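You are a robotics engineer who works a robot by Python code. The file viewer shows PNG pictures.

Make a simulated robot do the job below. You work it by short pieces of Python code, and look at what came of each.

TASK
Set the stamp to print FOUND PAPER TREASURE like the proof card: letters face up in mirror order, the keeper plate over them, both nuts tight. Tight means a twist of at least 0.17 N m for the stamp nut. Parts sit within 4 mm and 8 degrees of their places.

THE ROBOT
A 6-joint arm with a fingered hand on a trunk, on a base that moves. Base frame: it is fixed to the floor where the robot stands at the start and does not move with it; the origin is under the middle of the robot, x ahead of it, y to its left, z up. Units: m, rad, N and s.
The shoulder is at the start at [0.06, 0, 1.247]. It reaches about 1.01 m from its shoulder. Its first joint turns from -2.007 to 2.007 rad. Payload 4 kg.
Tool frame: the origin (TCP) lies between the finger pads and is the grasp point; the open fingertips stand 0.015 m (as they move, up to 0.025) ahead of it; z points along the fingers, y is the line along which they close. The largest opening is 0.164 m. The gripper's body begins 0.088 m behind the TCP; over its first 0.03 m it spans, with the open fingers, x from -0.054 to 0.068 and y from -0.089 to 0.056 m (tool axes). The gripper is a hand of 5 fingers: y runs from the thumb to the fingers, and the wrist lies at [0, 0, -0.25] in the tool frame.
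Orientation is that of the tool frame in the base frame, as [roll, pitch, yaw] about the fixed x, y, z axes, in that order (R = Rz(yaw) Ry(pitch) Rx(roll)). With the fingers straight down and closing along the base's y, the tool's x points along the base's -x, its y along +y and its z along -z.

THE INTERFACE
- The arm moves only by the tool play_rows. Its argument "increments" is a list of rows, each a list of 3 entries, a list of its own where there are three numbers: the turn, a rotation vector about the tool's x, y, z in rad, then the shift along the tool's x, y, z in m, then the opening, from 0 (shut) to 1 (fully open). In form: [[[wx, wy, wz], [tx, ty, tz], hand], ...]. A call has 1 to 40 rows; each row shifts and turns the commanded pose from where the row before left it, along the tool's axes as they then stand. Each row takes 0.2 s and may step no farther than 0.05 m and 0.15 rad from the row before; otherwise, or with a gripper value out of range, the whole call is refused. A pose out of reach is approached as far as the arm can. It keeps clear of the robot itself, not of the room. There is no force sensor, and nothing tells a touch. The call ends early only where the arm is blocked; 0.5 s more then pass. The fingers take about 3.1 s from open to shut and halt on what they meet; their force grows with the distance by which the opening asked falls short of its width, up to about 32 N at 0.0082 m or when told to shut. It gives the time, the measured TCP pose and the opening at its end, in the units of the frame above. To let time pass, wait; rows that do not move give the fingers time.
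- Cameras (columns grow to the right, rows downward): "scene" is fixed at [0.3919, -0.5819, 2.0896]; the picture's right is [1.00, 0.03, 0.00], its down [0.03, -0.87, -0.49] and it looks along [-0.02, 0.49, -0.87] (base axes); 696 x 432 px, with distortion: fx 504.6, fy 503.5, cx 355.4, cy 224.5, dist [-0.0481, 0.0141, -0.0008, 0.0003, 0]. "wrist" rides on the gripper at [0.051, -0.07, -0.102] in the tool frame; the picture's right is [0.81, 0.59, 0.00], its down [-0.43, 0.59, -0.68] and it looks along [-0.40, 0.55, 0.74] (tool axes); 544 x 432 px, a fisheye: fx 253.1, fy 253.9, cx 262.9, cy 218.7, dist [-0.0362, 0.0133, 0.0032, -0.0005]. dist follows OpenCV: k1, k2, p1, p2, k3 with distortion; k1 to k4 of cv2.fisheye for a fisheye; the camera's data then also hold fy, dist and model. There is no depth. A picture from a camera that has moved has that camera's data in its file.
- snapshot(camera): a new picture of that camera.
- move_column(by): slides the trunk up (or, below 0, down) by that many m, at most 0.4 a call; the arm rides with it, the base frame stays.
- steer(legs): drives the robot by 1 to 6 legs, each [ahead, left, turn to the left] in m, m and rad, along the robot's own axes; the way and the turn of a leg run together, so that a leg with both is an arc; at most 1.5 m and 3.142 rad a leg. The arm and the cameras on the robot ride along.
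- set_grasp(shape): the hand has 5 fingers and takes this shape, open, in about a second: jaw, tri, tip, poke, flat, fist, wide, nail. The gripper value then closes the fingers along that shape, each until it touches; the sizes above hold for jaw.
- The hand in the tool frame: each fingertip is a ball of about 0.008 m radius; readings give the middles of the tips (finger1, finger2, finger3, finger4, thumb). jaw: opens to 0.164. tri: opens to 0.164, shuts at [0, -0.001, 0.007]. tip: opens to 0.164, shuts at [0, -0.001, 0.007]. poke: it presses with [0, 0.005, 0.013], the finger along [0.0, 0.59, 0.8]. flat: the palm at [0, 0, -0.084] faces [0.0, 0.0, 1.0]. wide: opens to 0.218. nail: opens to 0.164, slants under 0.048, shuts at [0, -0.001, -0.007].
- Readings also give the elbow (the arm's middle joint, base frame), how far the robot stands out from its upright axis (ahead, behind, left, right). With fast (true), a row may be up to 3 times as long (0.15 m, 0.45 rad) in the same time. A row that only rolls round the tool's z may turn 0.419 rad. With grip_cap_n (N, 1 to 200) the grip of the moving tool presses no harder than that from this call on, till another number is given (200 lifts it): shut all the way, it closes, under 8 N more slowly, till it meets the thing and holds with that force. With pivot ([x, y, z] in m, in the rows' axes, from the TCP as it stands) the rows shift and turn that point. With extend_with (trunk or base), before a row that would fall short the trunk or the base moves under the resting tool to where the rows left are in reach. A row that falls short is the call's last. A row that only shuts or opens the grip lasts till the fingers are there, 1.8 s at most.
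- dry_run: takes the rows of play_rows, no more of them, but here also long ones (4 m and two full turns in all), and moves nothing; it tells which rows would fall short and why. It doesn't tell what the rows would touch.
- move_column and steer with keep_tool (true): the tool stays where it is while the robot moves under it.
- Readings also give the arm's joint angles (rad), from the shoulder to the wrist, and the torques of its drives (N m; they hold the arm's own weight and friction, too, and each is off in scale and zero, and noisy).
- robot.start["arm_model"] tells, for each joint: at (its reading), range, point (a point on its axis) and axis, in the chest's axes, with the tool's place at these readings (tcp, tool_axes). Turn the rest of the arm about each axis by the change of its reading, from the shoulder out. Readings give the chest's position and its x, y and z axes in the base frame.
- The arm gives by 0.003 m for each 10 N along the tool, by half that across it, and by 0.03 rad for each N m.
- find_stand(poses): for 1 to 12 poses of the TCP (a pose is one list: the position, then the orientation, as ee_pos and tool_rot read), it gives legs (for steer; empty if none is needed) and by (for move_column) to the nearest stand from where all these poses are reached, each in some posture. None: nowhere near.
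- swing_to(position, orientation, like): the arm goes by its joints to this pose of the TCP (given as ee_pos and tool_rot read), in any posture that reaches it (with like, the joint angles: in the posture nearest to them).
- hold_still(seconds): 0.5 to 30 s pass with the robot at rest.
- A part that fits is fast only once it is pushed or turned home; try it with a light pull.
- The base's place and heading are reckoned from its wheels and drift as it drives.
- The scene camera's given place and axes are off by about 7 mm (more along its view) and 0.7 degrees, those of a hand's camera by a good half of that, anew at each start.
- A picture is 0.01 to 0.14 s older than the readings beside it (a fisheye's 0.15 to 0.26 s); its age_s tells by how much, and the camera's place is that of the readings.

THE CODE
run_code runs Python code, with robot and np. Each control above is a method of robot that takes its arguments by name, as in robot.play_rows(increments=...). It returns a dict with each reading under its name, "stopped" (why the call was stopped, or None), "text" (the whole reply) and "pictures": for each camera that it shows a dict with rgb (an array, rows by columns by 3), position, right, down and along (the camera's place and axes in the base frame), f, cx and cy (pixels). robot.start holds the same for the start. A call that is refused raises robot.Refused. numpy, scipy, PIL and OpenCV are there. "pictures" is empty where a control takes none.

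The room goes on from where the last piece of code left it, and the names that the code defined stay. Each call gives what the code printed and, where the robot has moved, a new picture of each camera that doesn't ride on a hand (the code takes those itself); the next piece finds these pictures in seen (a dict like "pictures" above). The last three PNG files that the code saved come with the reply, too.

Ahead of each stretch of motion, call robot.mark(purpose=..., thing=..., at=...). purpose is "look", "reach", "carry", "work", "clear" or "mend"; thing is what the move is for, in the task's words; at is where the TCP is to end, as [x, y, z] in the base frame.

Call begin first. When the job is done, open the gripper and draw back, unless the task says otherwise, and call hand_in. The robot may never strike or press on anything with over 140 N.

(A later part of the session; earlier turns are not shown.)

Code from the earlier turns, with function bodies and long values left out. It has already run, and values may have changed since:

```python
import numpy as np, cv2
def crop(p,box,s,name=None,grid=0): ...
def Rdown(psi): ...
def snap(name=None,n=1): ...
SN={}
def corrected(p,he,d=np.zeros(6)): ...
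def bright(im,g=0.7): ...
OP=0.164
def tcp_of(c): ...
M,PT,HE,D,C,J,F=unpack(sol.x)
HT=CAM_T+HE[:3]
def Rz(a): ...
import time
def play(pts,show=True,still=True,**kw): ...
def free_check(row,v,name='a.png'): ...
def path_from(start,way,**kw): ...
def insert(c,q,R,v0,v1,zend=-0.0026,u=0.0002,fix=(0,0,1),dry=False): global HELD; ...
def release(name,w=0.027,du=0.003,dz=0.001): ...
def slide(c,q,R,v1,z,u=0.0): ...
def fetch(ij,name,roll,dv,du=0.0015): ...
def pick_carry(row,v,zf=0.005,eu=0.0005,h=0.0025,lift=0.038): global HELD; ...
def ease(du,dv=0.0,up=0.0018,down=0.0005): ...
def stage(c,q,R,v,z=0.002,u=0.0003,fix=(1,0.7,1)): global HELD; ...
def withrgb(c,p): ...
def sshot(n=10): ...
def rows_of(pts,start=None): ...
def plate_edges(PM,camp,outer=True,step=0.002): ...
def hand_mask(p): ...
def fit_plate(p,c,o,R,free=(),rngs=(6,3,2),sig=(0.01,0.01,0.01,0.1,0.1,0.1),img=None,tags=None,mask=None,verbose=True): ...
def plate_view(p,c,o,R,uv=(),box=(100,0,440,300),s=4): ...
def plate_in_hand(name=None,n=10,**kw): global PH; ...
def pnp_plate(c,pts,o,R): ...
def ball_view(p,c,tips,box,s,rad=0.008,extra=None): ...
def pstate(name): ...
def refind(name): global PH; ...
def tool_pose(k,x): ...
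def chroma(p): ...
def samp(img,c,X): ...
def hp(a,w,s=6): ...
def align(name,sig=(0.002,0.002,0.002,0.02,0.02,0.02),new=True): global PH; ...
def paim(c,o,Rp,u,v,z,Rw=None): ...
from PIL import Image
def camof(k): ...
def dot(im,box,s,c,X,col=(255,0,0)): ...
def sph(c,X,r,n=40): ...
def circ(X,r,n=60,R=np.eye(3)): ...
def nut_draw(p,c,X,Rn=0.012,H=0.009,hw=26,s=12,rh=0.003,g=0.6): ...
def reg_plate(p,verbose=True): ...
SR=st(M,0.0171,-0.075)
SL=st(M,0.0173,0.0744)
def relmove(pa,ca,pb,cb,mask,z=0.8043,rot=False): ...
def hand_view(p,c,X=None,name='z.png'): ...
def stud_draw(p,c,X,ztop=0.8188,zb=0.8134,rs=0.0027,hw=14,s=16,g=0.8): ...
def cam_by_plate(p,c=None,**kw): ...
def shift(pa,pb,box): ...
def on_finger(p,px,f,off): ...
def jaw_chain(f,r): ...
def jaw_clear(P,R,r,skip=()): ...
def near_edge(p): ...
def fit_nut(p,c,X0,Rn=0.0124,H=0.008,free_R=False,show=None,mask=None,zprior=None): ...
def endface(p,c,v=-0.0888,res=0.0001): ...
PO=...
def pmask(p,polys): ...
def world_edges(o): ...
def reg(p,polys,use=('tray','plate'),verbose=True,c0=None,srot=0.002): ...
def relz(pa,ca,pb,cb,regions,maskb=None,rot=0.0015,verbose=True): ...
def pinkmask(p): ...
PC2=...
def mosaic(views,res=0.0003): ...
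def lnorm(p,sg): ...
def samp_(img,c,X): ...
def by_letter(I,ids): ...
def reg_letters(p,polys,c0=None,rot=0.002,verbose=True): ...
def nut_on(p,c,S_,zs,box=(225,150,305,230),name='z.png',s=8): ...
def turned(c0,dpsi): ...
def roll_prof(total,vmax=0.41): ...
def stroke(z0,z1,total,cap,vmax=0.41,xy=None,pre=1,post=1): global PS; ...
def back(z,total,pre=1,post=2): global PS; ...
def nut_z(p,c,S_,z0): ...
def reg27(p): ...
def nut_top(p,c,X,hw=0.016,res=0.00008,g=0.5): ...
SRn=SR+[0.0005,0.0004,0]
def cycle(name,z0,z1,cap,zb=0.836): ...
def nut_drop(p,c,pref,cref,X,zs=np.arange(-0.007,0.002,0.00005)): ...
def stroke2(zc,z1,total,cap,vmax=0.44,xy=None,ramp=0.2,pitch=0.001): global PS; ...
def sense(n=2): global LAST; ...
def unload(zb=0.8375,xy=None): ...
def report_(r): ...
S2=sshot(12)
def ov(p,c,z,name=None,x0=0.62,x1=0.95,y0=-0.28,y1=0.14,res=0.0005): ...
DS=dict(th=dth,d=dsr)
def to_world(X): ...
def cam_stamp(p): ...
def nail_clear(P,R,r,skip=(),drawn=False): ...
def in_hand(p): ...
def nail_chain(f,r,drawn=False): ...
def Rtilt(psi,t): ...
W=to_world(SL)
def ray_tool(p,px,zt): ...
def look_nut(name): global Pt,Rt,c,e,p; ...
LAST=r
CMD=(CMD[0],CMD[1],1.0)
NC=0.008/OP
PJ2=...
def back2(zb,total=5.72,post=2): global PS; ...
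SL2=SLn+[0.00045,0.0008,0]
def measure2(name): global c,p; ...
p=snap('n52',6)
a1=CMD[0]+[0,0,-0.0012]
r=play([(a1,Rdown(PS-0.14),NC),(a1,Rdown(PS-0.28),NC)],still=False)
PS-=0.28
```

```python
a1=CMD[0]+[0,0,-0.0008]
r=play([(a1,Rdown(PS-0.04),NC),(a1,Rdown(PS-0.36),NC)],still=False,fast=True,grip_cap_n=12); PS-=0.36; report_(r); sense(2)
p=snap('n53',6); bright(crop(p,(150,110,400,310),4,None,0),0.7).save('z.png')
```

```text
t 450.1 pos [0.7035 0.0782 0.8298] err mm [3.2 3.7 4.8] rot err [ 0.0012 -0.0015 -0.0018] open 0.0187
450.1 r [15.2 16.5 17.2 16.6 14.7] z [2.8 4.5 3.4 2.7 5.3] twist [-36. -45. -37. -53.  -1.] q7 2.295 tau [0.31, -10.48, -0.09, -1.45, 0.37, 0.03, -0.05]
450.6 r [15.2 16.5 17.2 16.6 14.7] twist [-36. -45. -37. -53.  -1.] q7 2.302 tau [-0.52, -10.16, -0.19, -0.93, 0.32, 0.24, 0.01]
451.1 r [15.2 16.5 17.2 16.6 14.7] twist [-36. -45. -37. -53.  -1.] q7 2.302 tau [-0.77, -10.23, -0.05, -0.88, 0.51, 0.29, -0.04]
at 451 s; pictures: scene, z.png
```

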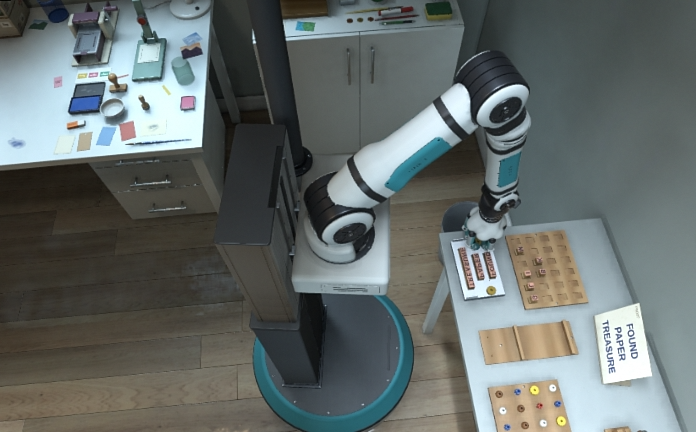

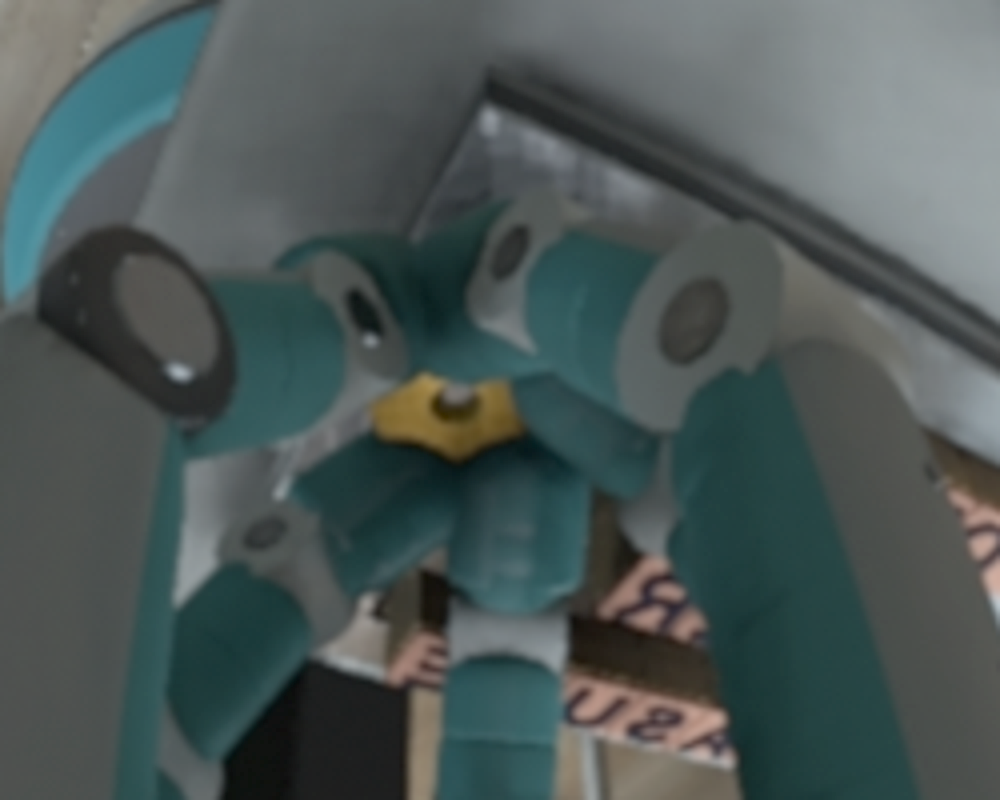

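```python
robot.mark(purpose='work',thing='nut 2',at=[W[0],W[1],0.833])
NT2=0.005/OP; xy=CMD[0][:2].copy()
pts=[(np.r_[xy,0.832],Rdown(PS),NC),(np.r_[xy,0.839],Rdown(PS),NC),(np.r_[xy,0.8425],Rdown(PS),NT2),(np.r_[xy,0.8425],Rdown(PS+0.1),NT2)]
pts+=[(np.r_[xy,0.8425],Rdown(PS+d_),NT2) for d_ in (0.45,0.85,1.1)]+[(np.r_[xy,0.841],Rdown(PS+1.15),NT2)]*2
r=play(pts,still=False,fast=True,grip_cap_n=3); PS+=1.15; report_(r)
time.sleep(0.3); p=snap('n54',8); c=reg_letters(p,PC2,c0=cam_stamp(p)); print('tcp-stud',((tcp_of(c)[0]-SL2)*1e3).round(2))
bright(crop(p,(0,0,544,432),2,None,0),0.8).save('z.png')
```

```text
t 453.1 pos [0.7009 0.0759 0.8418] err mm [0.6 1.4 0.8] rot err [ 0.0018 -0.0025  0.0012] open 0.0047
453.1 r [11.5 13.1 12.6 11.2 12. ] z [7.  6.9 7.7 7.3 6.7] twist [-5.  1.  4. -3.  0.] q7 1.134 tau [0.52, -15.82, -0.3, -4.28, 0.25, 0.18, -0.2]
letters 11 [-1.33  2.41  0.78 -1.28 -3.07  1.73] rms 0.76
tcp-stud [-1.66  0.88 23.05]
at 453 s; pictures: scene, z.png
```

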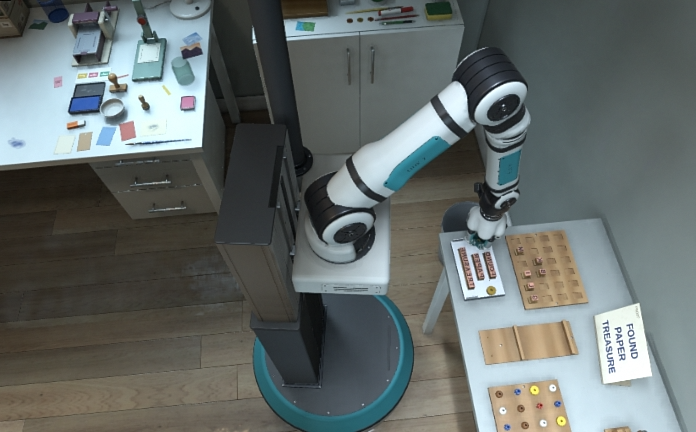

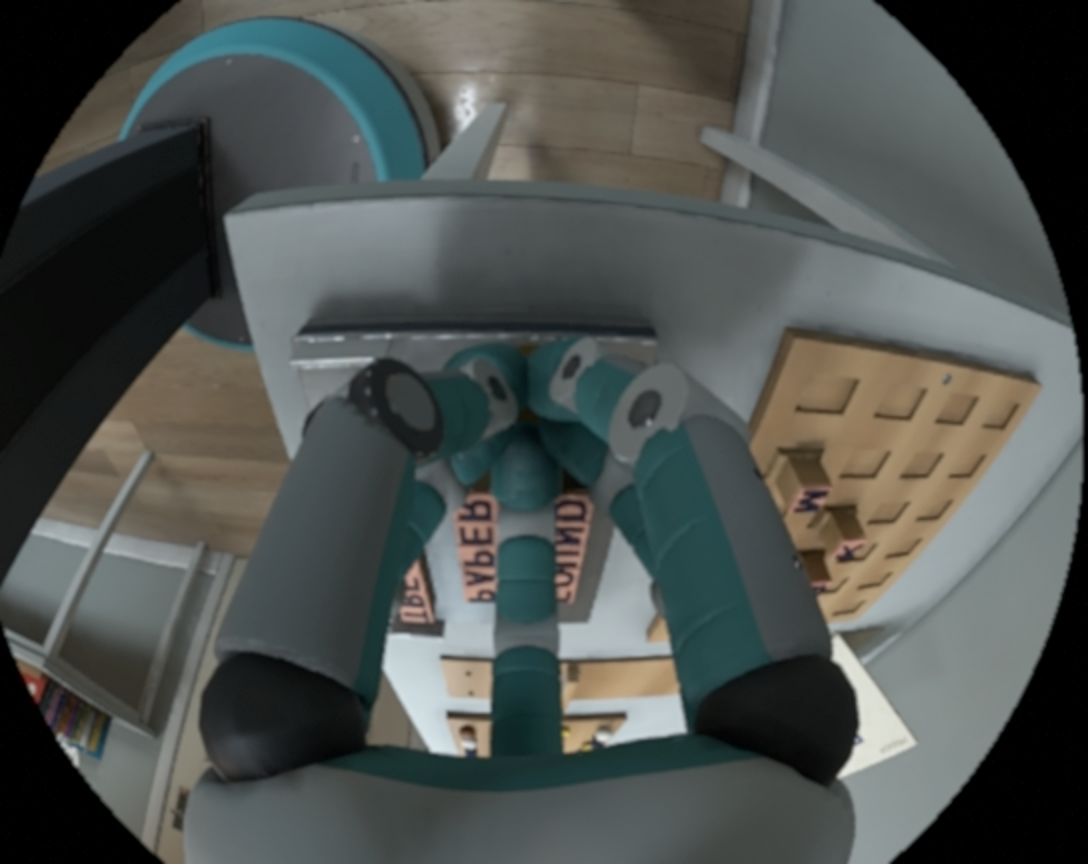

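```python
xy=CMD[0][:2]+[0.0003,0]
pts=[(np.r_[xy,z],Rdown(PS),NT2) for z in (0.836,0.830,0.8262)]+[(np.r_[xy,0.8252],Rdown(PS-d_),NT2) for d_ in (0.15,0.52,0.85)]
r=play(pts,still=False,fast=True,grip_cap_n=3); PS-=0.85; report_(r); sense(3)
p=snap('n55',6); bright(crop(p,(150,110,400,310),4,None,0),0.7).save('z.png')
```

```text
t 454.7 pos [0.7024 0.0768 0.8396] err mm [ 1.8  2.3 14.4] rot err [ 0.0014 -0.008   0.0082] open 0.0047
454.7 r [ 9.2  8.9 13.2 13.1 12. ] z [5.4 6.2 7.4 6.9 6.7] twist [-19. -12. -19. -19.   0.] q7 1.998 tau [1.4, -4.91, 0.02, -1.78, 0.2, -0.83, 0.09]
455.2 r [ 9.8  9.3 13.  11.8 11.5] twist [-17.  -5.  -7.  -8.  -3.] q7 2.0 tau [0.6, -3.89, 0.13, -1.49, 0.25, -1.02, 0.05]
455.7 r [ 9.8  9.3 12.9 11.9 11.5] twist [-17.  -5.  -3.   5.  -3.] q7 2.002 tau [1.94, -4.38, 0.15, -1.42, 0.26, -0.98, 0.06]
456.2 r [ 9.8  9.3 12.9 11.9 11.5] twist [-17.  -5.  -3.   5.  -3.] q7 2.005 tau [1.36, -4.27, -0.3, -2.01, 0.33, -1.07, 0.03]
at 456 s; pictures: scene, z.png
```

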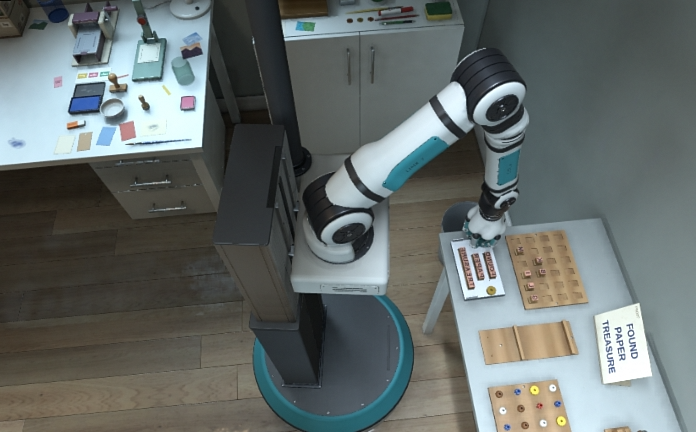

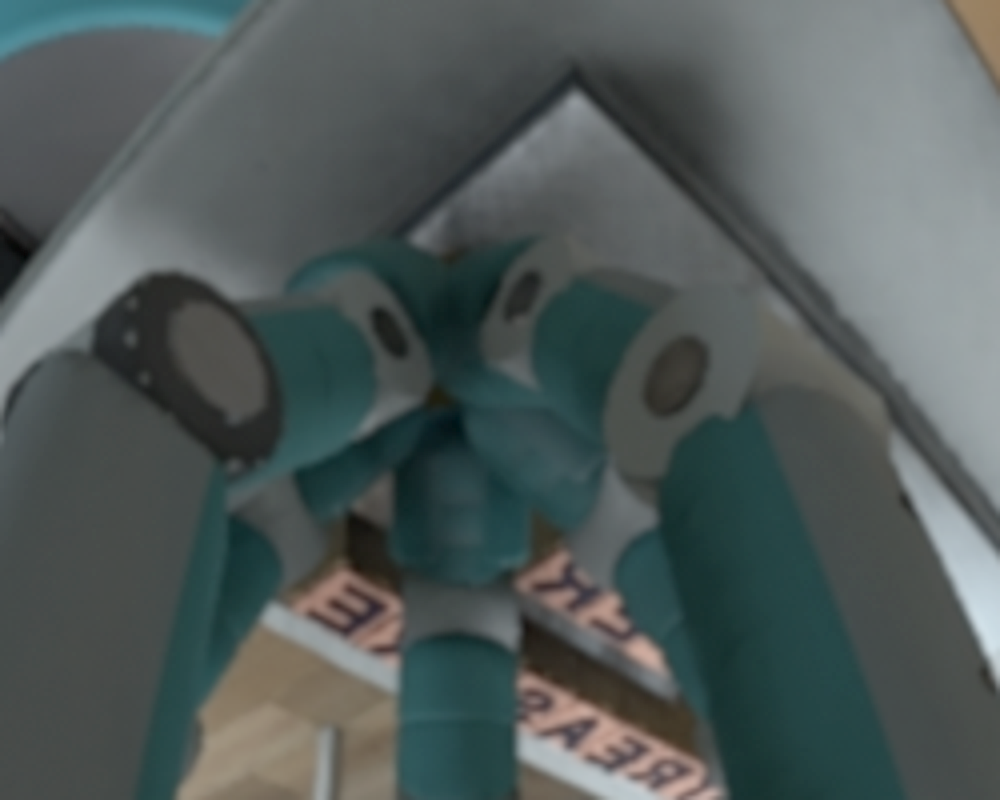

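```python
NT3=0.009/OP; xy=CMD[0][:2].copy()
pts=[(np.r_[xy,0.8240],Rdown(PS-0.08),NT3),(np.r_[xy,0.8228],Rdown(PS-0.35),NT3),(np.r_[xy,0.8228],Rdown(PS-0.62),NT3)]
r=play(pts,still=False,fast=True); PS-=0.62; report_(r); sense(3)
p=snap('n56',6); bright(crop(p,(150,110,400,310),4,None,0),0.7).save('z.png')
```

```text
t 457.3 pos [0.6999 0.0776 0.8375] err mm [-0.7  3.1 14.7] rot err [ 0.0059 -0.0082  0.0082] open 0.0101
457.3 r [10.4 10.2 12.7 13.3 12.8] z [4.6 3.8 5.3 6.3 7. ] twist [-8. -3. 21.  4.  1.] q7 2.597 tau [2.46, -3.87, 0.37, -1.91, 0.21, -1.07, 0.04]
457.8 r [ 8.  10.1 13.9 13.3 12.8] twist [-0. -3. 16.  5.  1.] q7 2.604 tau [2.16, -2.76, 0.09, -0.59, 0.01, -0.9, -0.09]
458.3 r [ 9.9  9.  14.  13.3 12.8] twist [-3.  5. 12.  5.  1.] q7 2.611 tau [2.73, -2.04, -0.35, -0.28, 0.15, -0.82, -0.21]
458.8 r [ 9.9  9.  13.4 12.9 12.8] twist [-3.  5. -0. -0.  1.] q7 2.644 tau [2.04, -1.56, -0.13, 0.85, -0.03, -0.61, -0.12]
at 459 s; pictures: scene, z.png
```

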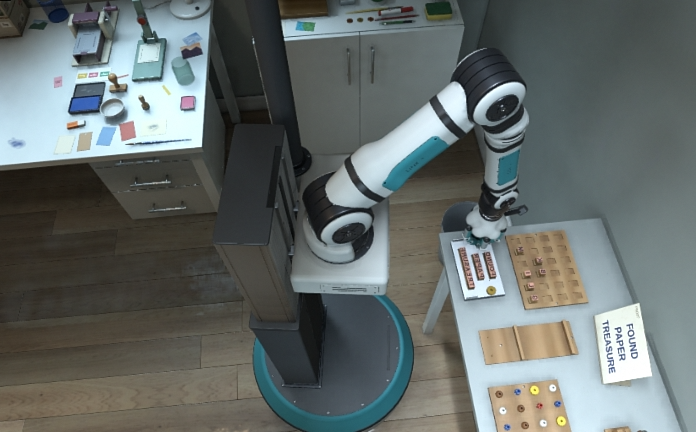

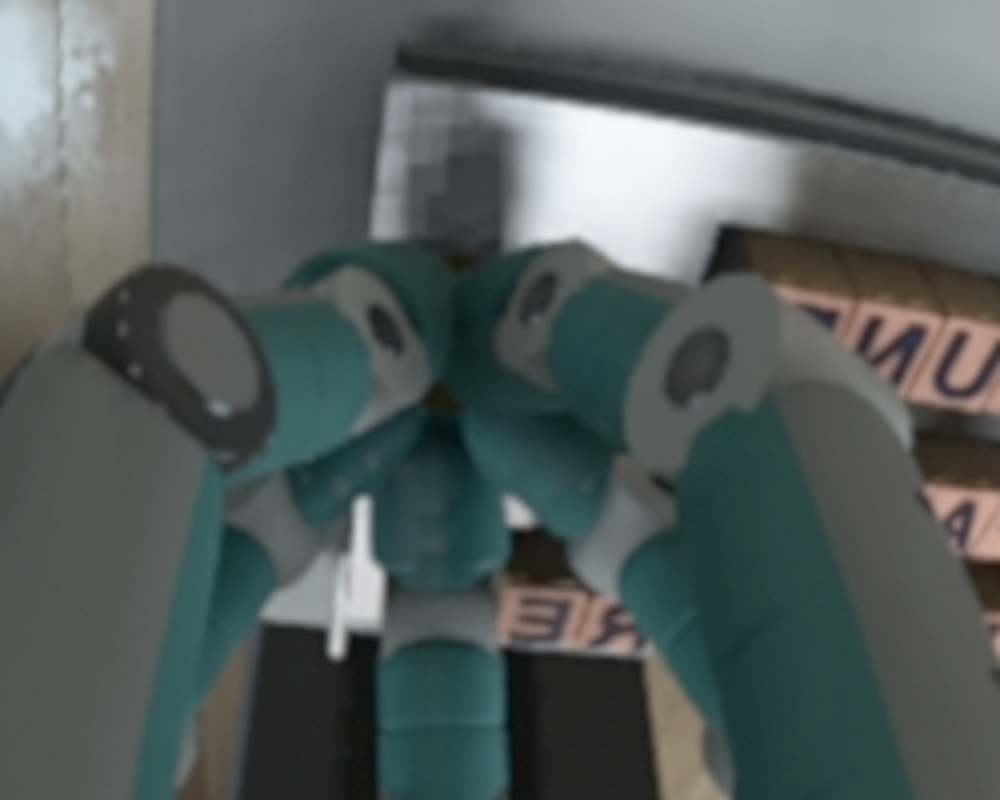

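```python
p=snap('n56',10); c0=cam_stamp(p); c=reg_letters(p,PC2,c0=c0); print('tcp-stud',((tcp_of(c)[0]-SL2)*1e3).round(2))
for k in ('n52','n53','n55'):
    c_=reg_letters(SN[k],PC2,c0=cam_stamp(SN[k])); print(k,'tcp-stud',((tcp_of(c_)[0]-SL2)*1e3).round(2))
S3=sshot(12)
a_=ov(S2,S2,0.8134,x1=0.80,y0=-0.13,res=0.0004); b_=ov(S3,S3,0.8134,x1=0.80,y0=-0.13,res=0.0004); Image.fromarray(np.vstack([a_,b_])).save('s.png')
bright(crop(p,(0,0,544,432),2,None,0),0.8).save('z.png')
```

```text
letters 7 [ 1.53  1.06 -0.49  7.71  6.02  9.9 ] rms 0.54
tcp-stud [ 1.34  0.59 21.47]
letters 10 [-1.97  3.94 -0.17  2.37 -2.77  5.57] rms 0.63
n52 tcp-stud [-0.36  2.34 15.08]
letters 5 [ 0.34  2.3  -0.21  3.26 -0.18  3.24] rms 0.66
n53 tcp-stud [ 2.78  2.85 13.95]
letters 8 [ 0.35  1.82  0.98  4.12  1.11 10.72] rms 0.64
n55 tcp-stud [-0.16  1.3  22.25]
at 459 s; pictures: s.png, z.png
```

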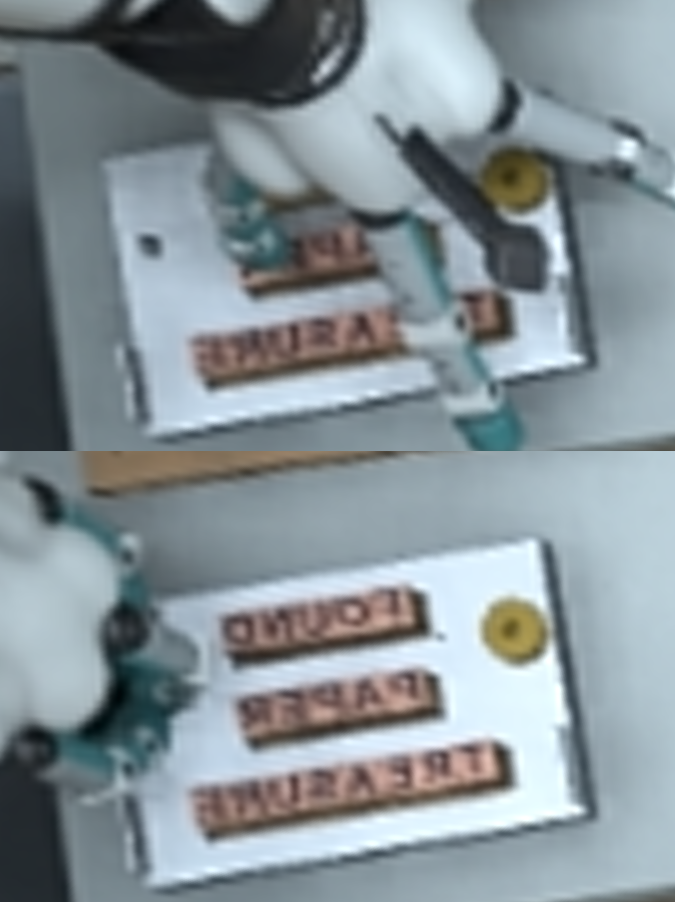

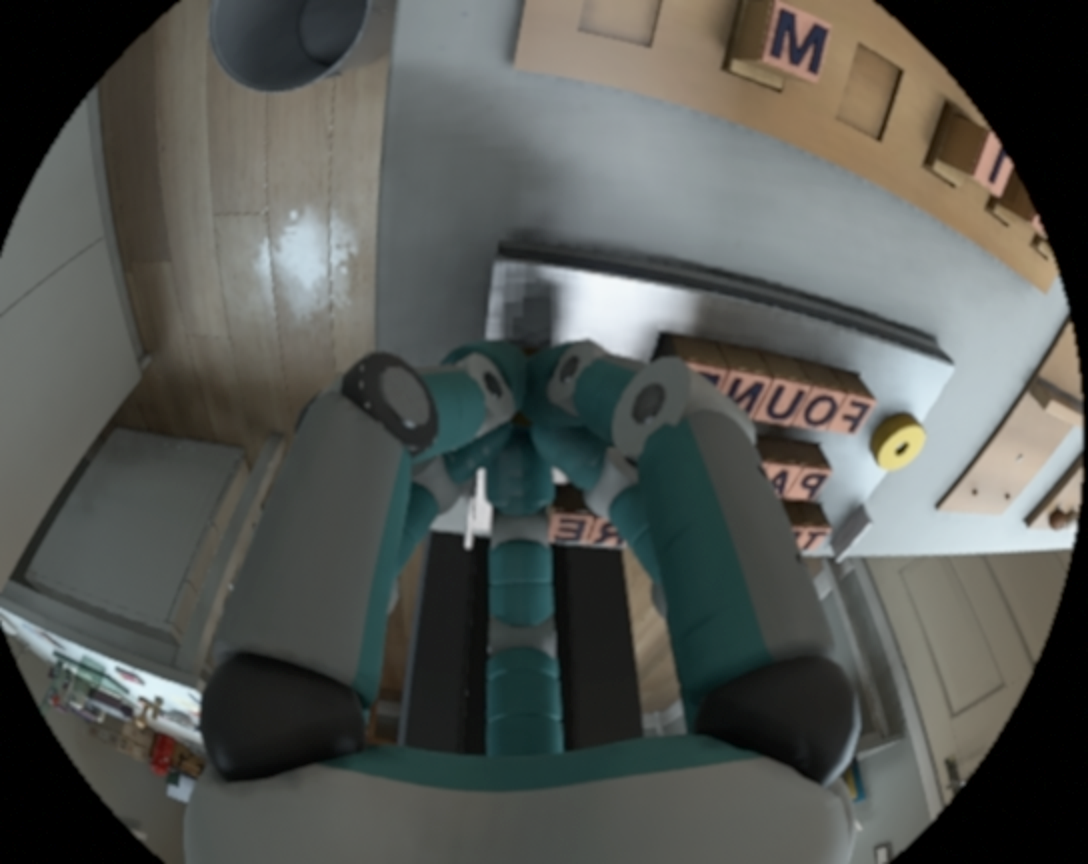

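```python
xy=CMD[0][:2]+[-0.0005,-0.0008]; NO=0.0255/OP
pts=[(np.r_[xy,0.830],Rdown(PS),NT3),(np.r_[xy,0.838],Rdown(PS),NT3),(np.r_[xy,0.843],Rdown(PS),NT3),(np.r_[xy,0.843],Rdown(PS),NO)]
pts+=[(np.r_[xy,z],Rdown(PS+d_),NO) for d_,z in ((0.15,0.843),(0.55,0.842),(0.9,0.839),(1.05,0.837),(1.05,0.8366),(1.05,0.8366))]
r=play(pts,still=False,fast=True,grip_cap_n=8); PS+=1.05; report_(r)
time.sleep(0.3); p=snap('n57',10); c=reg_letters(p,PJ2,c0=cam_stamp(p)); C['n57']=c; print('tcp-stud',((tcp_of(c)[0]-SL2)*1e3).round(2))
nut_on(p,c,SL2,(0.8214,0.8230))
```

```text
t 461.6 pos [0.6996 0.0762 0.8335] err mm [-0.5  2.5 -3.1] rot err [-0.0011 -0.0015 -0.0078] open 0.0242
461.6 r [20.4 21.5 22.  21.  19.7] z [5.6 6.7 7.2 6.8 6.4] twist [ 1. -2. -0. -3.  1.] q7 1.578 tau [2.03, -16.97, -0.14, -4.07, 0.16, -0.04, -0.13]
letters 12 [-1.66  3.    1.8   1.56 -0.28  7.96] rms 0.68
tcp-stud [-1.57  1.62 18.7 ]
at 462 s; pictures: scene, z.png
```

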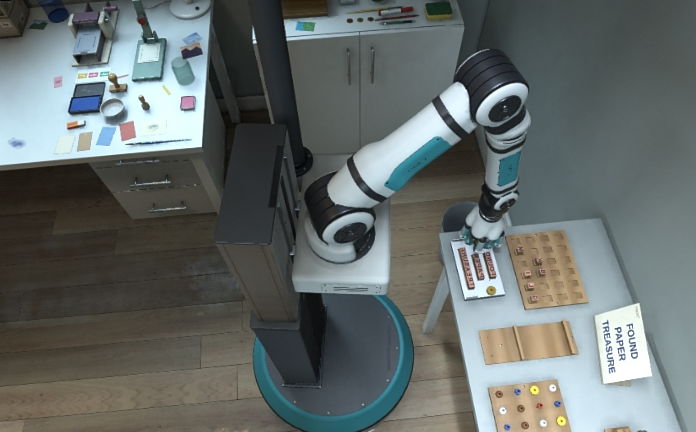

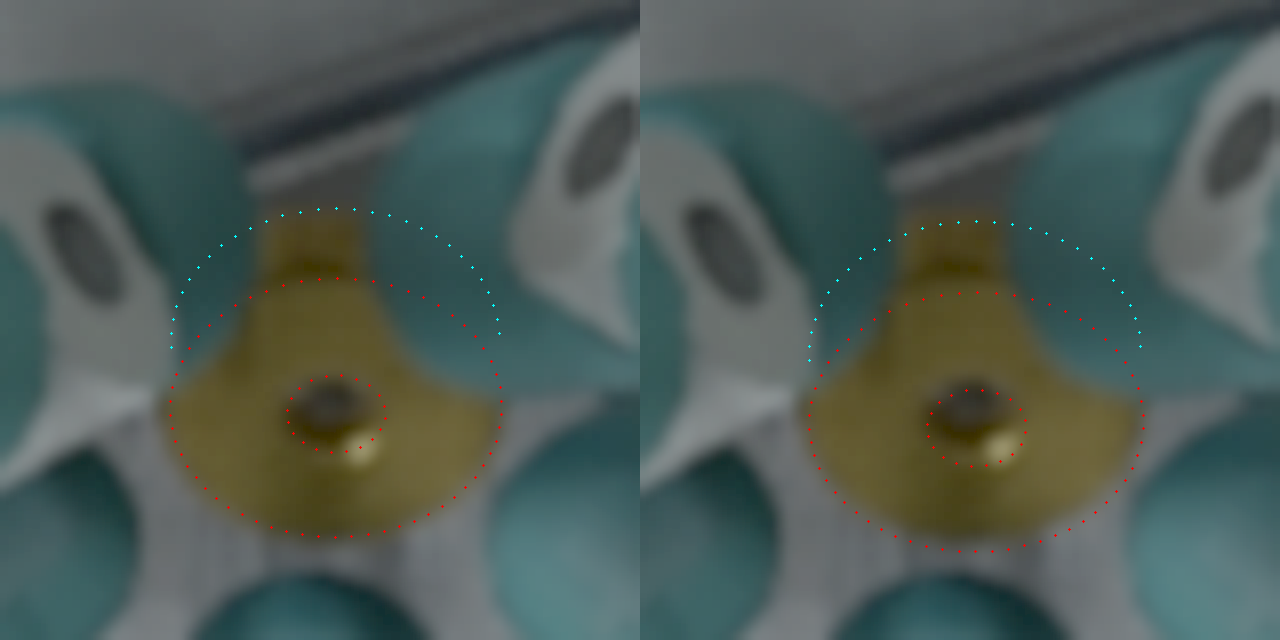

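```python
xy=CMD[0][:2]+[0.0005,-0.0003]; NC=0.008/OP
pts=[(np.r_[xy,0.8385],Rdown(PS),NO),(np.r_[xy,0.8385],Rdown(PS),NC),(np.r_[xy,0.833],Rdown(PS),NC),(np.r_[xy,0.8285],Rdown(PS),NC)]+[(np.r_[xy,0.827],Rdown(PS-d_),NC) for d_ in (0.12,0.45,0.68)]
r=play(pts,still=False,fast=True,grip_cap_n=8); PS-=0.68; report_(r); sense(3)
p=snap('n58',6); bright(crop(p,(150,110,400,310),4,None,0),0.7).save('z.png')
```

```text
t 463.9 pos [0.7001 0.0772 0.8358] err mm [-0.5  3.8  8.8] rot err [ 0.0076 -0.0084  0.0052] open 0.0148
463.9 r [15.7 16.  14.1 12.7 11.4] z [5.4 5.1 4.2 5.1 4.7] twist [-18. -22. -21. -18.  -2.] q7 2.211 tau [3.86, -6.02, -0.03, -0.87, -0.03, -0.07, 0.05]
464.4 r [15.7 16.  14.1 12.7 11.4] twist [-18. -22. -21. -18.  -2.] q7 2.21 tau [4.52, -6.58, -0.39, -0.67, 0.03, -0.2, 0.11]
464.9 r [15.7 16.  14.1 12.7 11.4] twist [-18. -22. -21. -18.  -2.] q7 2.21 tau [4.27, -6.59, -0.08, -0.8, 0.0, -0.07, 0.02]
465.4 r [15.7 16.  14.1 12.7 11.4] twist [-18. -22. -21. -18.  -2.] q7 2.21 tau [4.63, -6.98, 0.22, -0.92, -0.06, -0.11, 0.09]
at 465 s; pictures: scene, z.png
```

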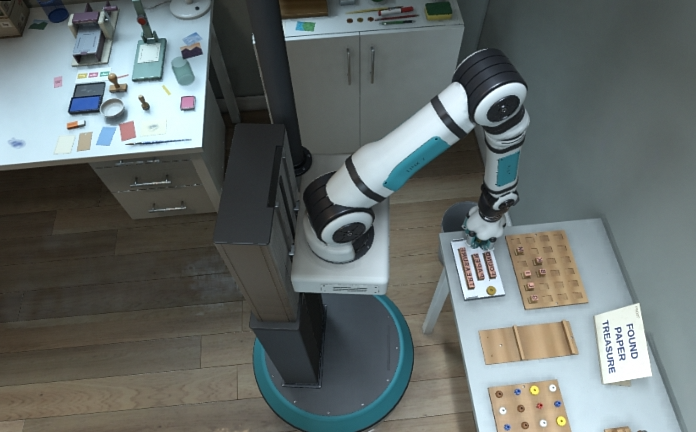

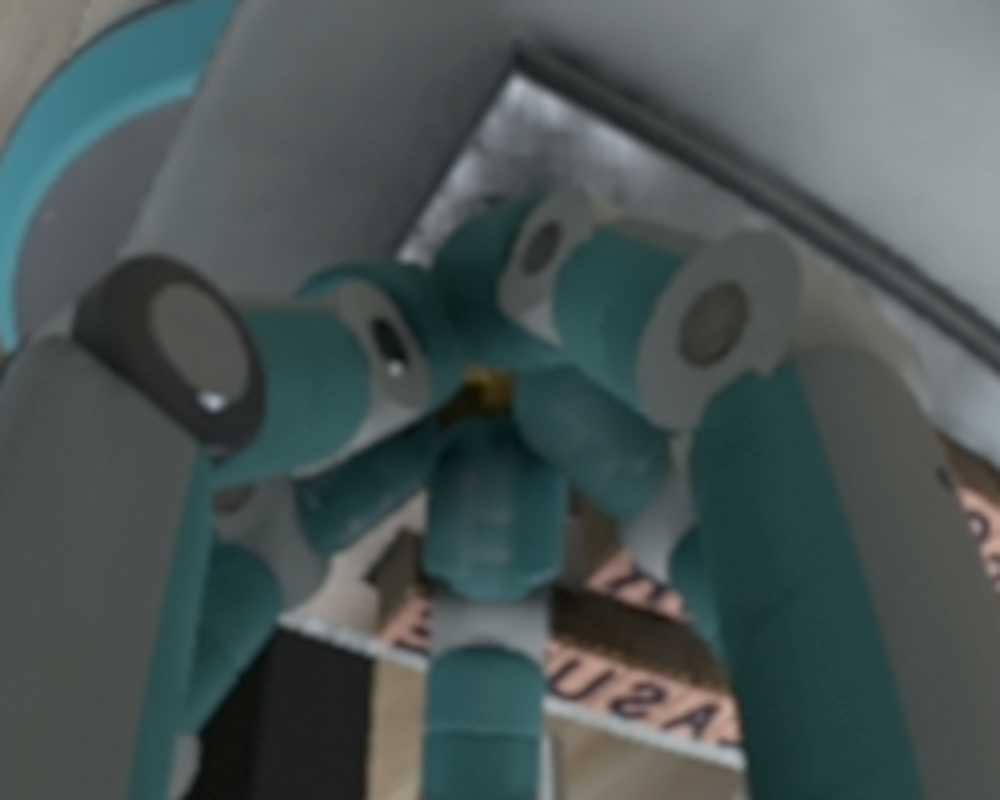

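```python
a1=CMD[0].copy()+[0,0.0005,0]
r=play([(a1,Rdown(PS-0.38),NC)],still=False,fast=True); PS-=0.38; report_(r); sense(3)
```

```text
t 466.0 pos [0.7007 0.0786 0.8354] err mm [0.1 4.7 8.4] rot err [ 0.005  -0.0076  0.0102] open 0.0146
466.0 r [17.2 17.  14.7 13.6 11.4] z [5.7 5.  4.6 4.2 4.7] twist [-22. -25. -32. -28.  -2.] q7 2.597 tau [4.29, -6.57, 0.14, -1.17, 0.27, -0.12, 0.05]
466.5 r [17.2 17.  14.8 13.6 11.4] twist [-22. -25. -29. -28.  -2.] q7 2.599 tau [5.02, -6.85, 0.51, -0.62, 0.11, -0.04, 0.19]
467.0 r [17.2 17.  14.8 13.6 11.4] twist [-22. -25. -29. -28.  -2.] q7 2.599 tau [4.79, -6.76, 0.03, -0.61, 0.13, -0.03, 0.21]
467.5 r [17.2 17.  14.8 13.6 11.4] twist [-22. -25. -29. -28.  -2.] q7 2.599 tau [4.67, -7.04, -0.04, -0.89, 0.12, -0.07, 0.16]
at 467 s; pictures: scene
```

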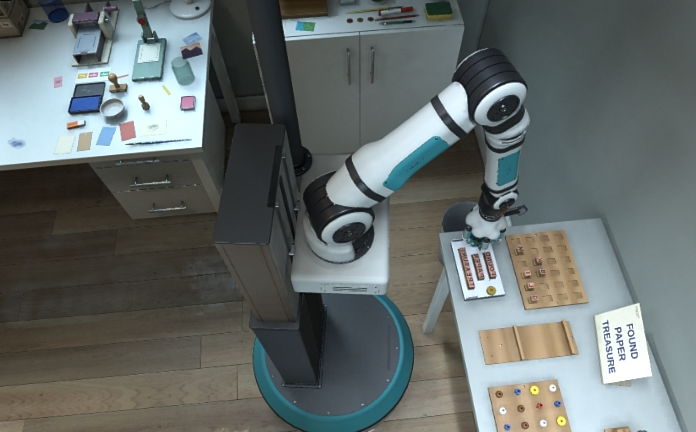

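```python
import inspect
print('CMD',CMD)
print('PS',PS,'NO',NO,'NC',NC,'OP',OP)
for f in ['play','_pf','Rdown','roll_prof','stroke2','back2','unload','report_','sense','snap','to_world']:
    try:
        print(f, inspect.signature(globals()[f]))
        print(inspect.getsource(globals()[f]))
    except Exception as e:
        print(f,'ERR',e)
print(to_world(SR), SR, SRn, SL, SL2)
```

```text
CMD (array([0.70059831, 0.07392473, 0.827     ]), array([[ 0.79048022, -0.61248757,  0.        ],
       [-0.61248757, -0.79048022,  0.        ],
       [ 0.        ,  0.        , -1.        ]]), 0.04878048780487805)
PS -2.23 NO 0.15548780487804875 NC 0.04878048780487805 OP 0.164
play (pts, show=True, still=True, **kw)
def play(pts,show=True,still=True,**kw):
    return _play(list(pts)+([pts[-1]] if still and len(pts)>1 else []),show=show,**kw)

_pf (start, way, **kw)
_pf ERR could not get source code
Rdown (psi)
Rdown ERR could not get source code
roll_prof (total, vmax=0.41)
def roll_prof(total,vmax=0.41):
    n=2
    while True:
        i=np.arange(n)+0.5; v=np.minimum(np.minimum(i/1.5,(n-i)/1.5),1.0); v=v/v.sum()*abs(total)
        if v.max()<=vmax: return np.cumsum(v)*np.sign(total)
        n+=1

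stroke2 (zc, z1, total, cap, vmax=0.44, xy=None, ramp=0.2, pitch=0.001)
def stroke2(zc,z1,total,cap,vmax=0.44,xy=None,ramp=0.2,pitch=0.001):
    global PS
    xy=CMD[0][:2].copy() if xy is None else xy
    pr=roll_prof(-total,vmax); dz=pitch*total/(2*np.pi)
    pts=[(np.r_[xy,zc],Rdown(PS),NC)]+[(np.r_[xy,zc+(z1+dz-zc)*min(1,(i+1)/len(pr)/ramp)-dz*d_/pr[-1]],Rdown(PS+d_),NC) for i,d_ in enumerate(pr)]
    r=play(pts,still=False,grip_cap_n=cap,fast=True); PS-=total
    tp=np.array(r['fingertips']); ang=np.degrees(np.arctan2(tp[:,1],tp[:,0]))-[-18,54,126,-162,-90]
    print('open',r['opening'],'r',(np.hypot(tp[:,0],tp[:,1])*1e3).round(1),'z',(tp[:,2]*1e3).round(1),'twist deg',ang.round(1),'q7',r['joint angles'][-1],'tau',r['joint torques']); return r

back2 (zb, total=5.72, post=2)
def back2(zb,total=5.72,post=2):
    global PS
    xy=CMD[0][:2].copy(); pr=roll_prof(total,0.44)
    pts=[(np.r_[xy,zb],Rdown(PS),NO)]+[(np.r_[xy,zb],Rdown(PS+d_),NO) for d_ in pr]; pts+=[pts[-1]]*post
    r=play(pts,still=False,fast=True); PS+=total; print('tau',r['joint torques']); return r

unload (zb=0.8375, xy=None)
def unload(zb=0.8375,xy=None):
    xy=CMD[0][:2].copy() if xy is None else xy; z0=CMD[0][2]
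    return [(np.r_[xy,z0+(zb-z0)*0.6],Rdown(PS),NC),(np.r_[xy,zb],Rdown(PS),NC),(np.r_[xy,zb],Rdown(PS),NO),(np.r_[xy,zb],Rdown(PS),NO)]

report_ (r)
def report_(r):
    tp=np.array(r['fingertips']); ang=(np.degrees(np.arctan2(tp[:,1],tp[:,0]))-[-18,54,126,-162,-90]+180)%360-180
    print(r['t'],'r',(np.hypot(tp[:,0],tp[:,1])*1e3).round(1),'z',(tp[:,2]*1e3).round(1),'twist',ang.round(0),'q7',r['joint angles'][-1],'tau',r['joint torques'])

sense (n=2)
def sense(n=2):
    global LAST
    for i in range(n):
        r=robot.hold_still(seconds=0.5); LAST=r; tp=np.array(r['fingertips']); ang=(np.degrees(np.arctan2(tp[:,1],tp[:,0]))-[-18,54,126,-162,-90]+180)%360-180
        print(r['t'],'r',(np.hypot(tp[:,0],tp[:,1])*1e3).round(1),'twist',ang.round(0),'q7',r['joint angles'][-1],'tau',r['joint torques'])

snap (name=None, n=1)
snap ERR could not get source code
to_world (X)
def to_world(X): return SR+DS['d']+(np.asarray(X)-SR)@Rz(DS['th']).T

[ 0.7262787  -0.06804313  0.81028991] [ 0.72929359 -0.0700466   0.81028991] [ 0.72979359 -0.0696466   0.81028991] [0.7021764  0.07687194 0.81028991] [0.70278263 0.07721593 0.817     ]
at 467 s; pictures: none, as the robot has not moved
```

```python
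sense(4)
xy2=CMD[0][:2].copy()
robot.mark(purpose='clear',thing='nut',at=[float(xy2[0]),float(xy2[1]),0.8385])
r=play([(np.r_[xy2,0.833],Rdown(PS),NC),(np.r_[xy2,0.8385],Rdown(PS),NC),(np.r_[xy2,0.8385],Rdown(PS),NO),(np.r_[xy2,0.8385],Rdown(PS),NO)],still=False)
report_(r)
n1=to_world(SR)[:2]+np.array([0,-0.0028])
PS1=-0.85
robot.mark(purpose='reach',thing='nut',at=[float(n1[0]),float(n1[1]),0.856])
pts=[(np.r_[xy2,0.848],Rdown(PS),NO),(np.r_[xy2,0.860],Rdown(PS),NO)]
N=12
for i in range(1,N+1):
    s=i/N; s=s*s*(3-2*s)*0.5+s*0.5
    pts.append((np.r_[xy2+(n1-xy2)*s,0.860+0.010*np.sin(np.pi*s)-0.004*s],Rdown(PS+(PS1-PS)*s),NO))
import numpy as np
print(max(abs(np.diff([0]+[ (i/N)**2*(3-2*i/N)*0.5+i/N*0.5 for i in range(1,N+1)]))) *(PS1-PS))
r=play(pts); PS=PS1
report_(r); print(r['ee_pos'],r['joint angles'])
sense(4)
p=snap('n1_again.png')
```

```text
468.0 r [17.2 17.  14.8 13.6 11.4] twist [-22. -25. -29. -28.  -2.] q7 2.599 tau [5.16, -7.01, -0.19, -0.56, 0.08, -0.02, 0.21]
468.5 r [17.2 17.  14.8 13.6 11.4] twist [-22. -25. -29. -28.  -2.] q7 2.599 tau [4.75, -6.67, 0.18, -1.13, 0.08, -0.05, 0.09]
469.0 r [17.2 17.  14.8 13.6 11.4] twist [-22. -25. -29. -28.  -2.] q7 2.599 tau [5.1, -7.11, -0.04, -0.95, 0.03, -0.1, 0.16]
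469.5 r [17.2 17.  14.8 13.6 11.4] twist [-22. -25. -29. -28.  -2.] q7 2.599 tau [4.92, -7.22, -0.13, -0.77, 0.05, -0.1, 0.18]
t 470.8 pos [0.7001 0.0769 0.8386] err mm [-0.5  3.   0.1] rot err [ 0.001  -0.0046 -0.0058] open 0.0265
470.8 r [21.  21.4 20.2 20.  21.6] z [6.2 7.2 6.  7.1 6.2] twist [ 1.  1. -1. -1.  0.] q7 2.623 tau [1.34, -16.97, -0.07, -4.54, -0.01, -0.02, -0.16]
0.14295138888888895
t 474.0 pos [ 0.7258 -0.0675  0.8571] err mm [-0.5  3.3  1.1] rot err [ 0.0073 -0.0029 -0.0058] open 0.0266
474.0 r [21.  21.4 20.2 20.  21.6] z [6.2 7.2 6.  7.1 6.2] twist [ 1.  1. -1. -1.  0.] q7 0.845 tau [0.7, -16.46, 0.07, -3.35, 0.06, -0.05, -0.14]
[0.7258, -0.0675, 0.8571] [-0.024, 0.705, 0.0, 2.196, 0.033, 0.234, 0.845]
474.5 r [21.  21.4 20.2 20.  21.6] twist [ 1.  1. -1. -1.  0.] q7 0.852 tau [1.07, -16.75, -0.35, -3.83, 0.05, 0.05, -0.16]
475.0 r [21.  21.4 20.2 20.  21.6] twist [ 1.  1. -1. -1.  0.] q7 0.853 tau [1.29, -16.81, -0.1, -4.51, 0.14, 0.05, -0.12]
475.5 r [21.  21.4 20.2 20.  21.6] twist [ 1.  1. -1. -1.  0.] q7 0.853 tau [1.19, -16.61, 0.03, -4.28, 0.09, 0.09, -0.16]
476.1 r [21.  21.4 20.2 20.  21.6] twist [ 1.  1. -1. -1.  0.] q7 0.853 tau [0.91, -16.12, -0.03, -4.26, 0.18, 0.08, -0.22]
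at 476 s; pictures: scene
```

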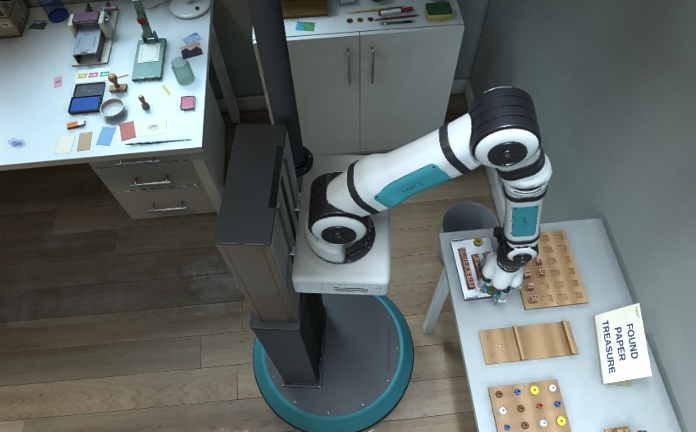

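```python
from PIL import Image, ImageDraw
print(type(p), list(p.keys()) if isinstance(p,dict) else '')
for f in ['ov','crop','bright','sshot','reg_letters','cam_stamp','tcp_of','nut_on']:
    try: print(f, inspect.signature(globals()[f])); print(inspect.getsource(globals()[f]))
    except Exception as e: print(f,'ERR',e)
im=Image.fromarray(np.asarray(p['rgb']).astype(np.uint8)).resize((1088,864),Image.LANCZOS); im.save('/tmp/w.png')
```

```text
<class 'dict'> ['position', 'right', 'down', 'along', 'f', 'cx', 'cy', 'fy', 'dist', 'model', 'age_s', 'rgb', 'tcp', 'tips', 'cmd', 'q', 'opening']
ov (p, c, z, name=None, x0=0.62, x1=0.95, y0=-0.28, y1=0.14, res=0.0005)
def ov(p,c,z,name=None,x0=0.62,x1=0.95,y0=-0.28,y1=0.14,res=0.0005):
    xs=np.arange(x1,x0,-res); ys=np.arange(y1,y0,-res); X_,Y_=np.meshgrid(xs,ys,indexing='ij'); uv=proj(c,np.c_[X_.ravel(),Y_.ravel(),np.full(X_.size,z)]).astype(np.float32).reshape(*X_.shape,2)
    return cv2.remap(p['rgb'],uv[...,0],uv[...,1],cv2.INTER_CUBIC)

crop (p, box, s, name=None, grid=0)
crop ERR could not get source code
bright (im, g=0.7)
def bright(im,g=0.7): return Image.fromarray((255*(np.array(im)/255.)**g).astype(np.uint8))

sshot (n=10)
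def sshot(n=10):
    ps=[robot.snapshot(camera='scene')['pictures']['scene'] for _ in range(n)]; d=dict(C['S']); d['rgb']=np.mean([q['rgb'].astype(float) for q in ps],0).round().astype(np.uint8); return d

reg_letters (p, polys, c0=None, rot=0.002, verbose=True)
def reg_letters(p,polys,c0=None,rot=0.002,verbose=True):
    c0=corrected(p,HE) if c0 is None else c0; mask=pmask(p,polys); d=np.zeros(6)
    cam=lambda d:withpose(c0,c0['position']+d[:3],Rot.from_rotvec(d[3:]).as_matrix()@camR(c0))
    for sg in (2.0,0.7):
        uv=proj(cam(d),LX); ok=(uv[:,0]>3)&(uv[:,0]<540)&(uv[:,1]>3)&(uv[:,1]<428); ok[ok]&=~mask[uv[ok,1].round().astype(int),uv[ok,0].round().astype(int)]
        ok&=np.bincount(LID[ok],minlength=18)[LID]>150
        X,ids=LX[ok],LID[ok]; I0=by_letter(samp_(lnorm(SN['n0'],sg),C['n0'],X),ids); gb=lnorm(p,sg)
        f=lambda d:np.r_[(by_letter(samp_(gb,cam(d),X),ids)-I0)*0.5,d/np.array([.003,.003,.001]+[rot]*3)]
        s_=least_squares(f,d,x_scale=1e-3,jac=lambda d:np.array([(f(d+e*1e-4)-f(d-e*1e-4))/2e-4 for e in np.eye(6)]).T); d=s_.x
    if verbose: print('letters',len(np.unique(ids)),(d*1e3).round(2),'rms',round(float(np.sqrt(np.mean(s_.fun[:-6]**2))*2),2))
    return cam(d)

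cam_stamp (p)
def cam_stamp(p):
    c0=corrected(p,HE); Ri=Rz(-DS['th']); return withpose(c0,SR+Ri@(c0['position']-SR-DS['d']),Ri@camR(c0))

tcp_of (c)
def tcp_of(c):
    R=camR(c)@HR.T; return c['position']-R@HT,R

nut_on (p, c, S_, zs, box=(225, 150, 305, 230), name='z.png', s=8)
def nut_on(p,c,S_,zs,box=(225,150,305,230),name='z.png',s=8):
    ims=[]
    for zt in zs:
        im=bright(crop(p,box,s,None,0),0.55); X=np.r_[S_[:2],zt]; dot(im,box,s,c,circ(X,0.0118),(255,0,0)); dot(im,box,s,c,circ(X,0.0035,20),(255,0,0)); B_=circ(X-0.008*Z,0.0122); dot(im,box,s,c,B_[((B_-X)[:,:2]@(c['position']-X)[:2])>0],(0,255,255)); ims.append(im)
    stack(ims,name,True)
at 476 s; pictures: w.png
```

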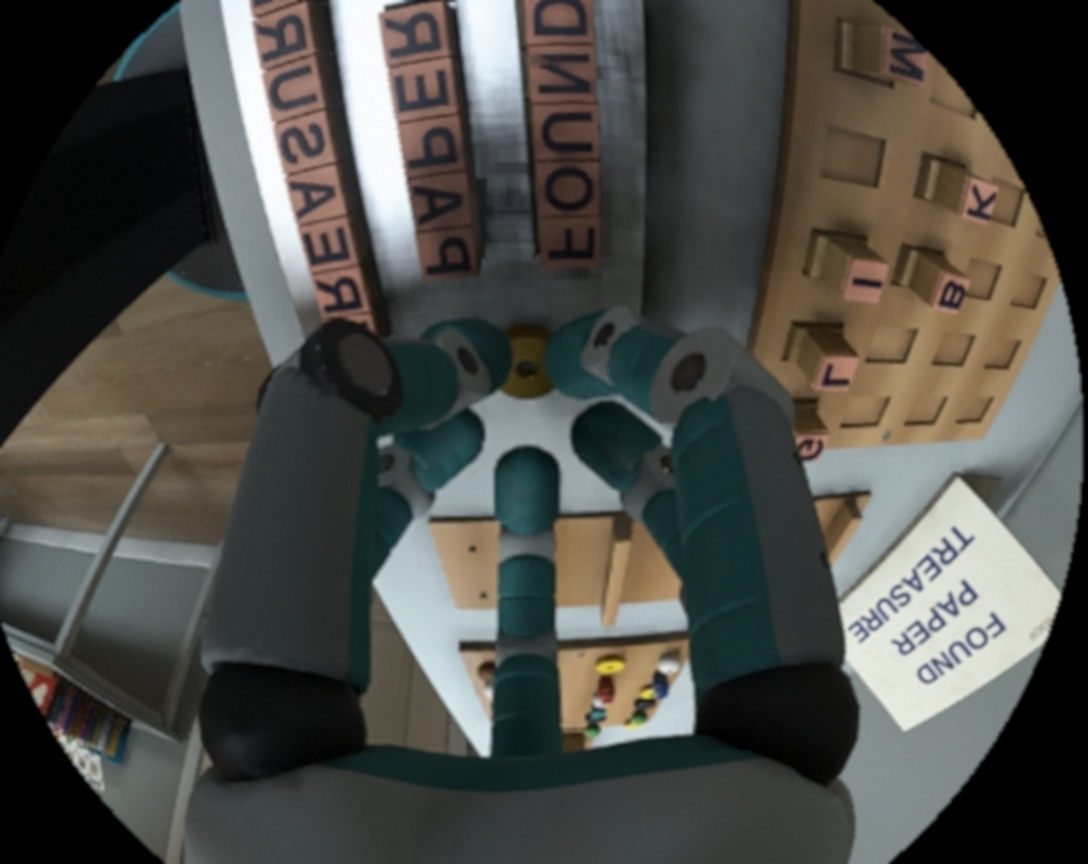

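```python
p=snap(None,6)
for nm in ['PO','PJ2']:
    c=reg_letters(p,globals()[nm],c0=cam_stamp(p))
    t,R=tcp_of(c); print(nm,'tcp in stamp frame',t.round(4),'minus SR',((t-SR)*1e3).round(1),'minus SRn',((t-SRn)*1e3).round(1),'z axis',R[:,2].round(4))
c=reg_letters(p,PO,c0=cam_stamp(p))
nut_on(p,c,SRn,[0.8215,0.8225],box=(225,145,305,215),name='/tmp/z.png',s=8)
```

```text
letters 15 [-1.01  0.37  0.6   0.31 -0.33  7.72] rms 0.59
PO tcp in stamp frame [ 0.7294 -0.0665  0.8562] minus SR [ 0.1  3.6 45.9] minus SRn [-0.4  3.2 45.9] z axis [ 0.0041  0.0064 -1.    ]
letters 16 [-1.15 -0.12  0.52  4.04 -1.3   7.  ] rms 0.43
PJ2 tcp in stamp frame [ 0.7293 -0.0666  0.8558] minus SR [-0.   3.4 45.5] minus SRn [-0.5  3.  45.5] z axis [ 0.0051  0.0102 -0.9999]
letters 15 [-1.01  0.37  0.6   0.31 -0.33  7.72] rms 0.59
at 476 s; pictures: z.png
```

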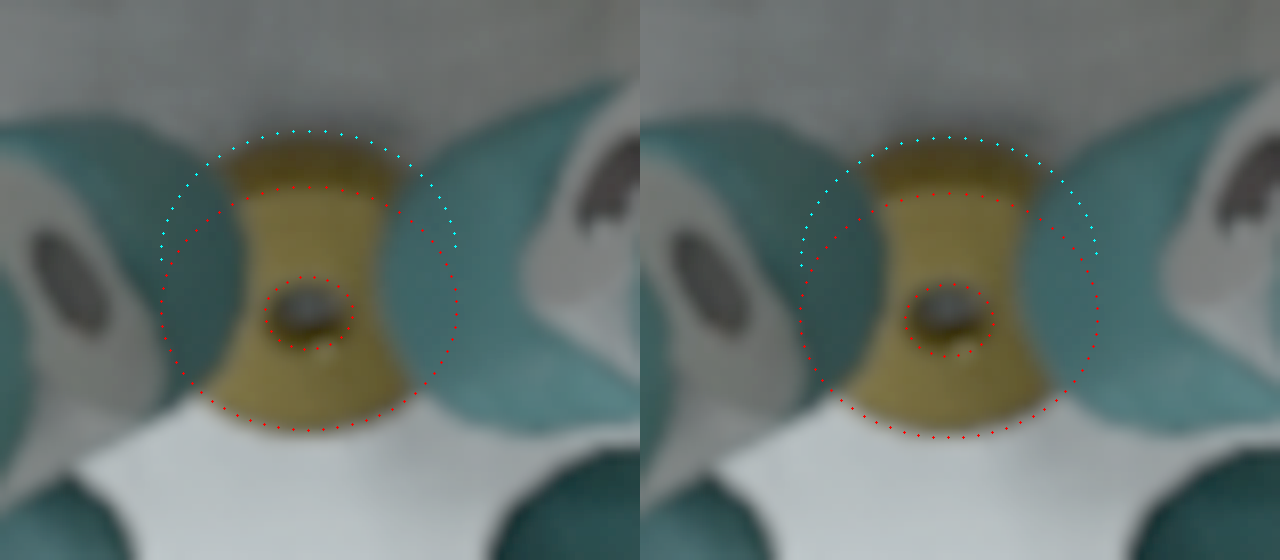

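```python
c0=corrected(p,HE); t0,R0=tcp_of(c0)
print('reading',p['tcp'],'cmd',p['cmd'][0] if isinstance(p['cmd'],tuple) else p['cmd'])
print('tcp_of corrected',t0.round(4),R0[:,2].round(4))
print('DS',DS, 'HT',HT)
t1,_=tcp_of(cam_stamp(p)); print('stamp frame prior',t1.round(4))
for rot in (0.002,0.01):
    c=reg_letters(p,PJ2,c0=cam_stamp(p),rot=rot); t,R=tcp_of(c); print(rot,((t-SRn)*1e3).round(1),R[:,2].round(4))
print(LAST['ee_pos'],LAST['tool_rot'])
```

```text
reading (array([ 0.7257, -0.0672,  0.8571]), array([[ 0.75703247,  0.65335801,  0.00501582],
       [ 0.65332828, -0.75704741,  0.00643246],
       [ 0.00799991, -0.0015926 , -0.99996673]])) cmd [ 0.7262787  -0.07084313  0.856     ]
tcp_of corrected [ 0.7267 -0.065   0.8556] [ 0.0039  0.0061 -1.    ]
DS {'th': -0.009783701143447314, 'd': array([-0.00301488,  0.00200347,  0.        ])} HT [ 0.05239244 -0.07273267 -0.09751434]
stamp frame prior [ 0.7297 -0.067   0.8556]
letters 16 [-1.15 -0.12  0.52  4.04 -1.3   7.  ] rms 0.43
0.002 [-0.5  3.  45.5] [ 0.0051  0.0102 -0.9999]
letters 16 [-1.83 -1.06  0.97 11.66 -6.51  8.05] rms 0.42
0.01 [-0.6  2.8 45.3] [ 0.0102  0.0178 -0.9998]
[0.7257, -0.0672, 0.8571] [-3.14, -0.008, 0.712]
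at 476 s; pictures: none, as the robot has not moved
```

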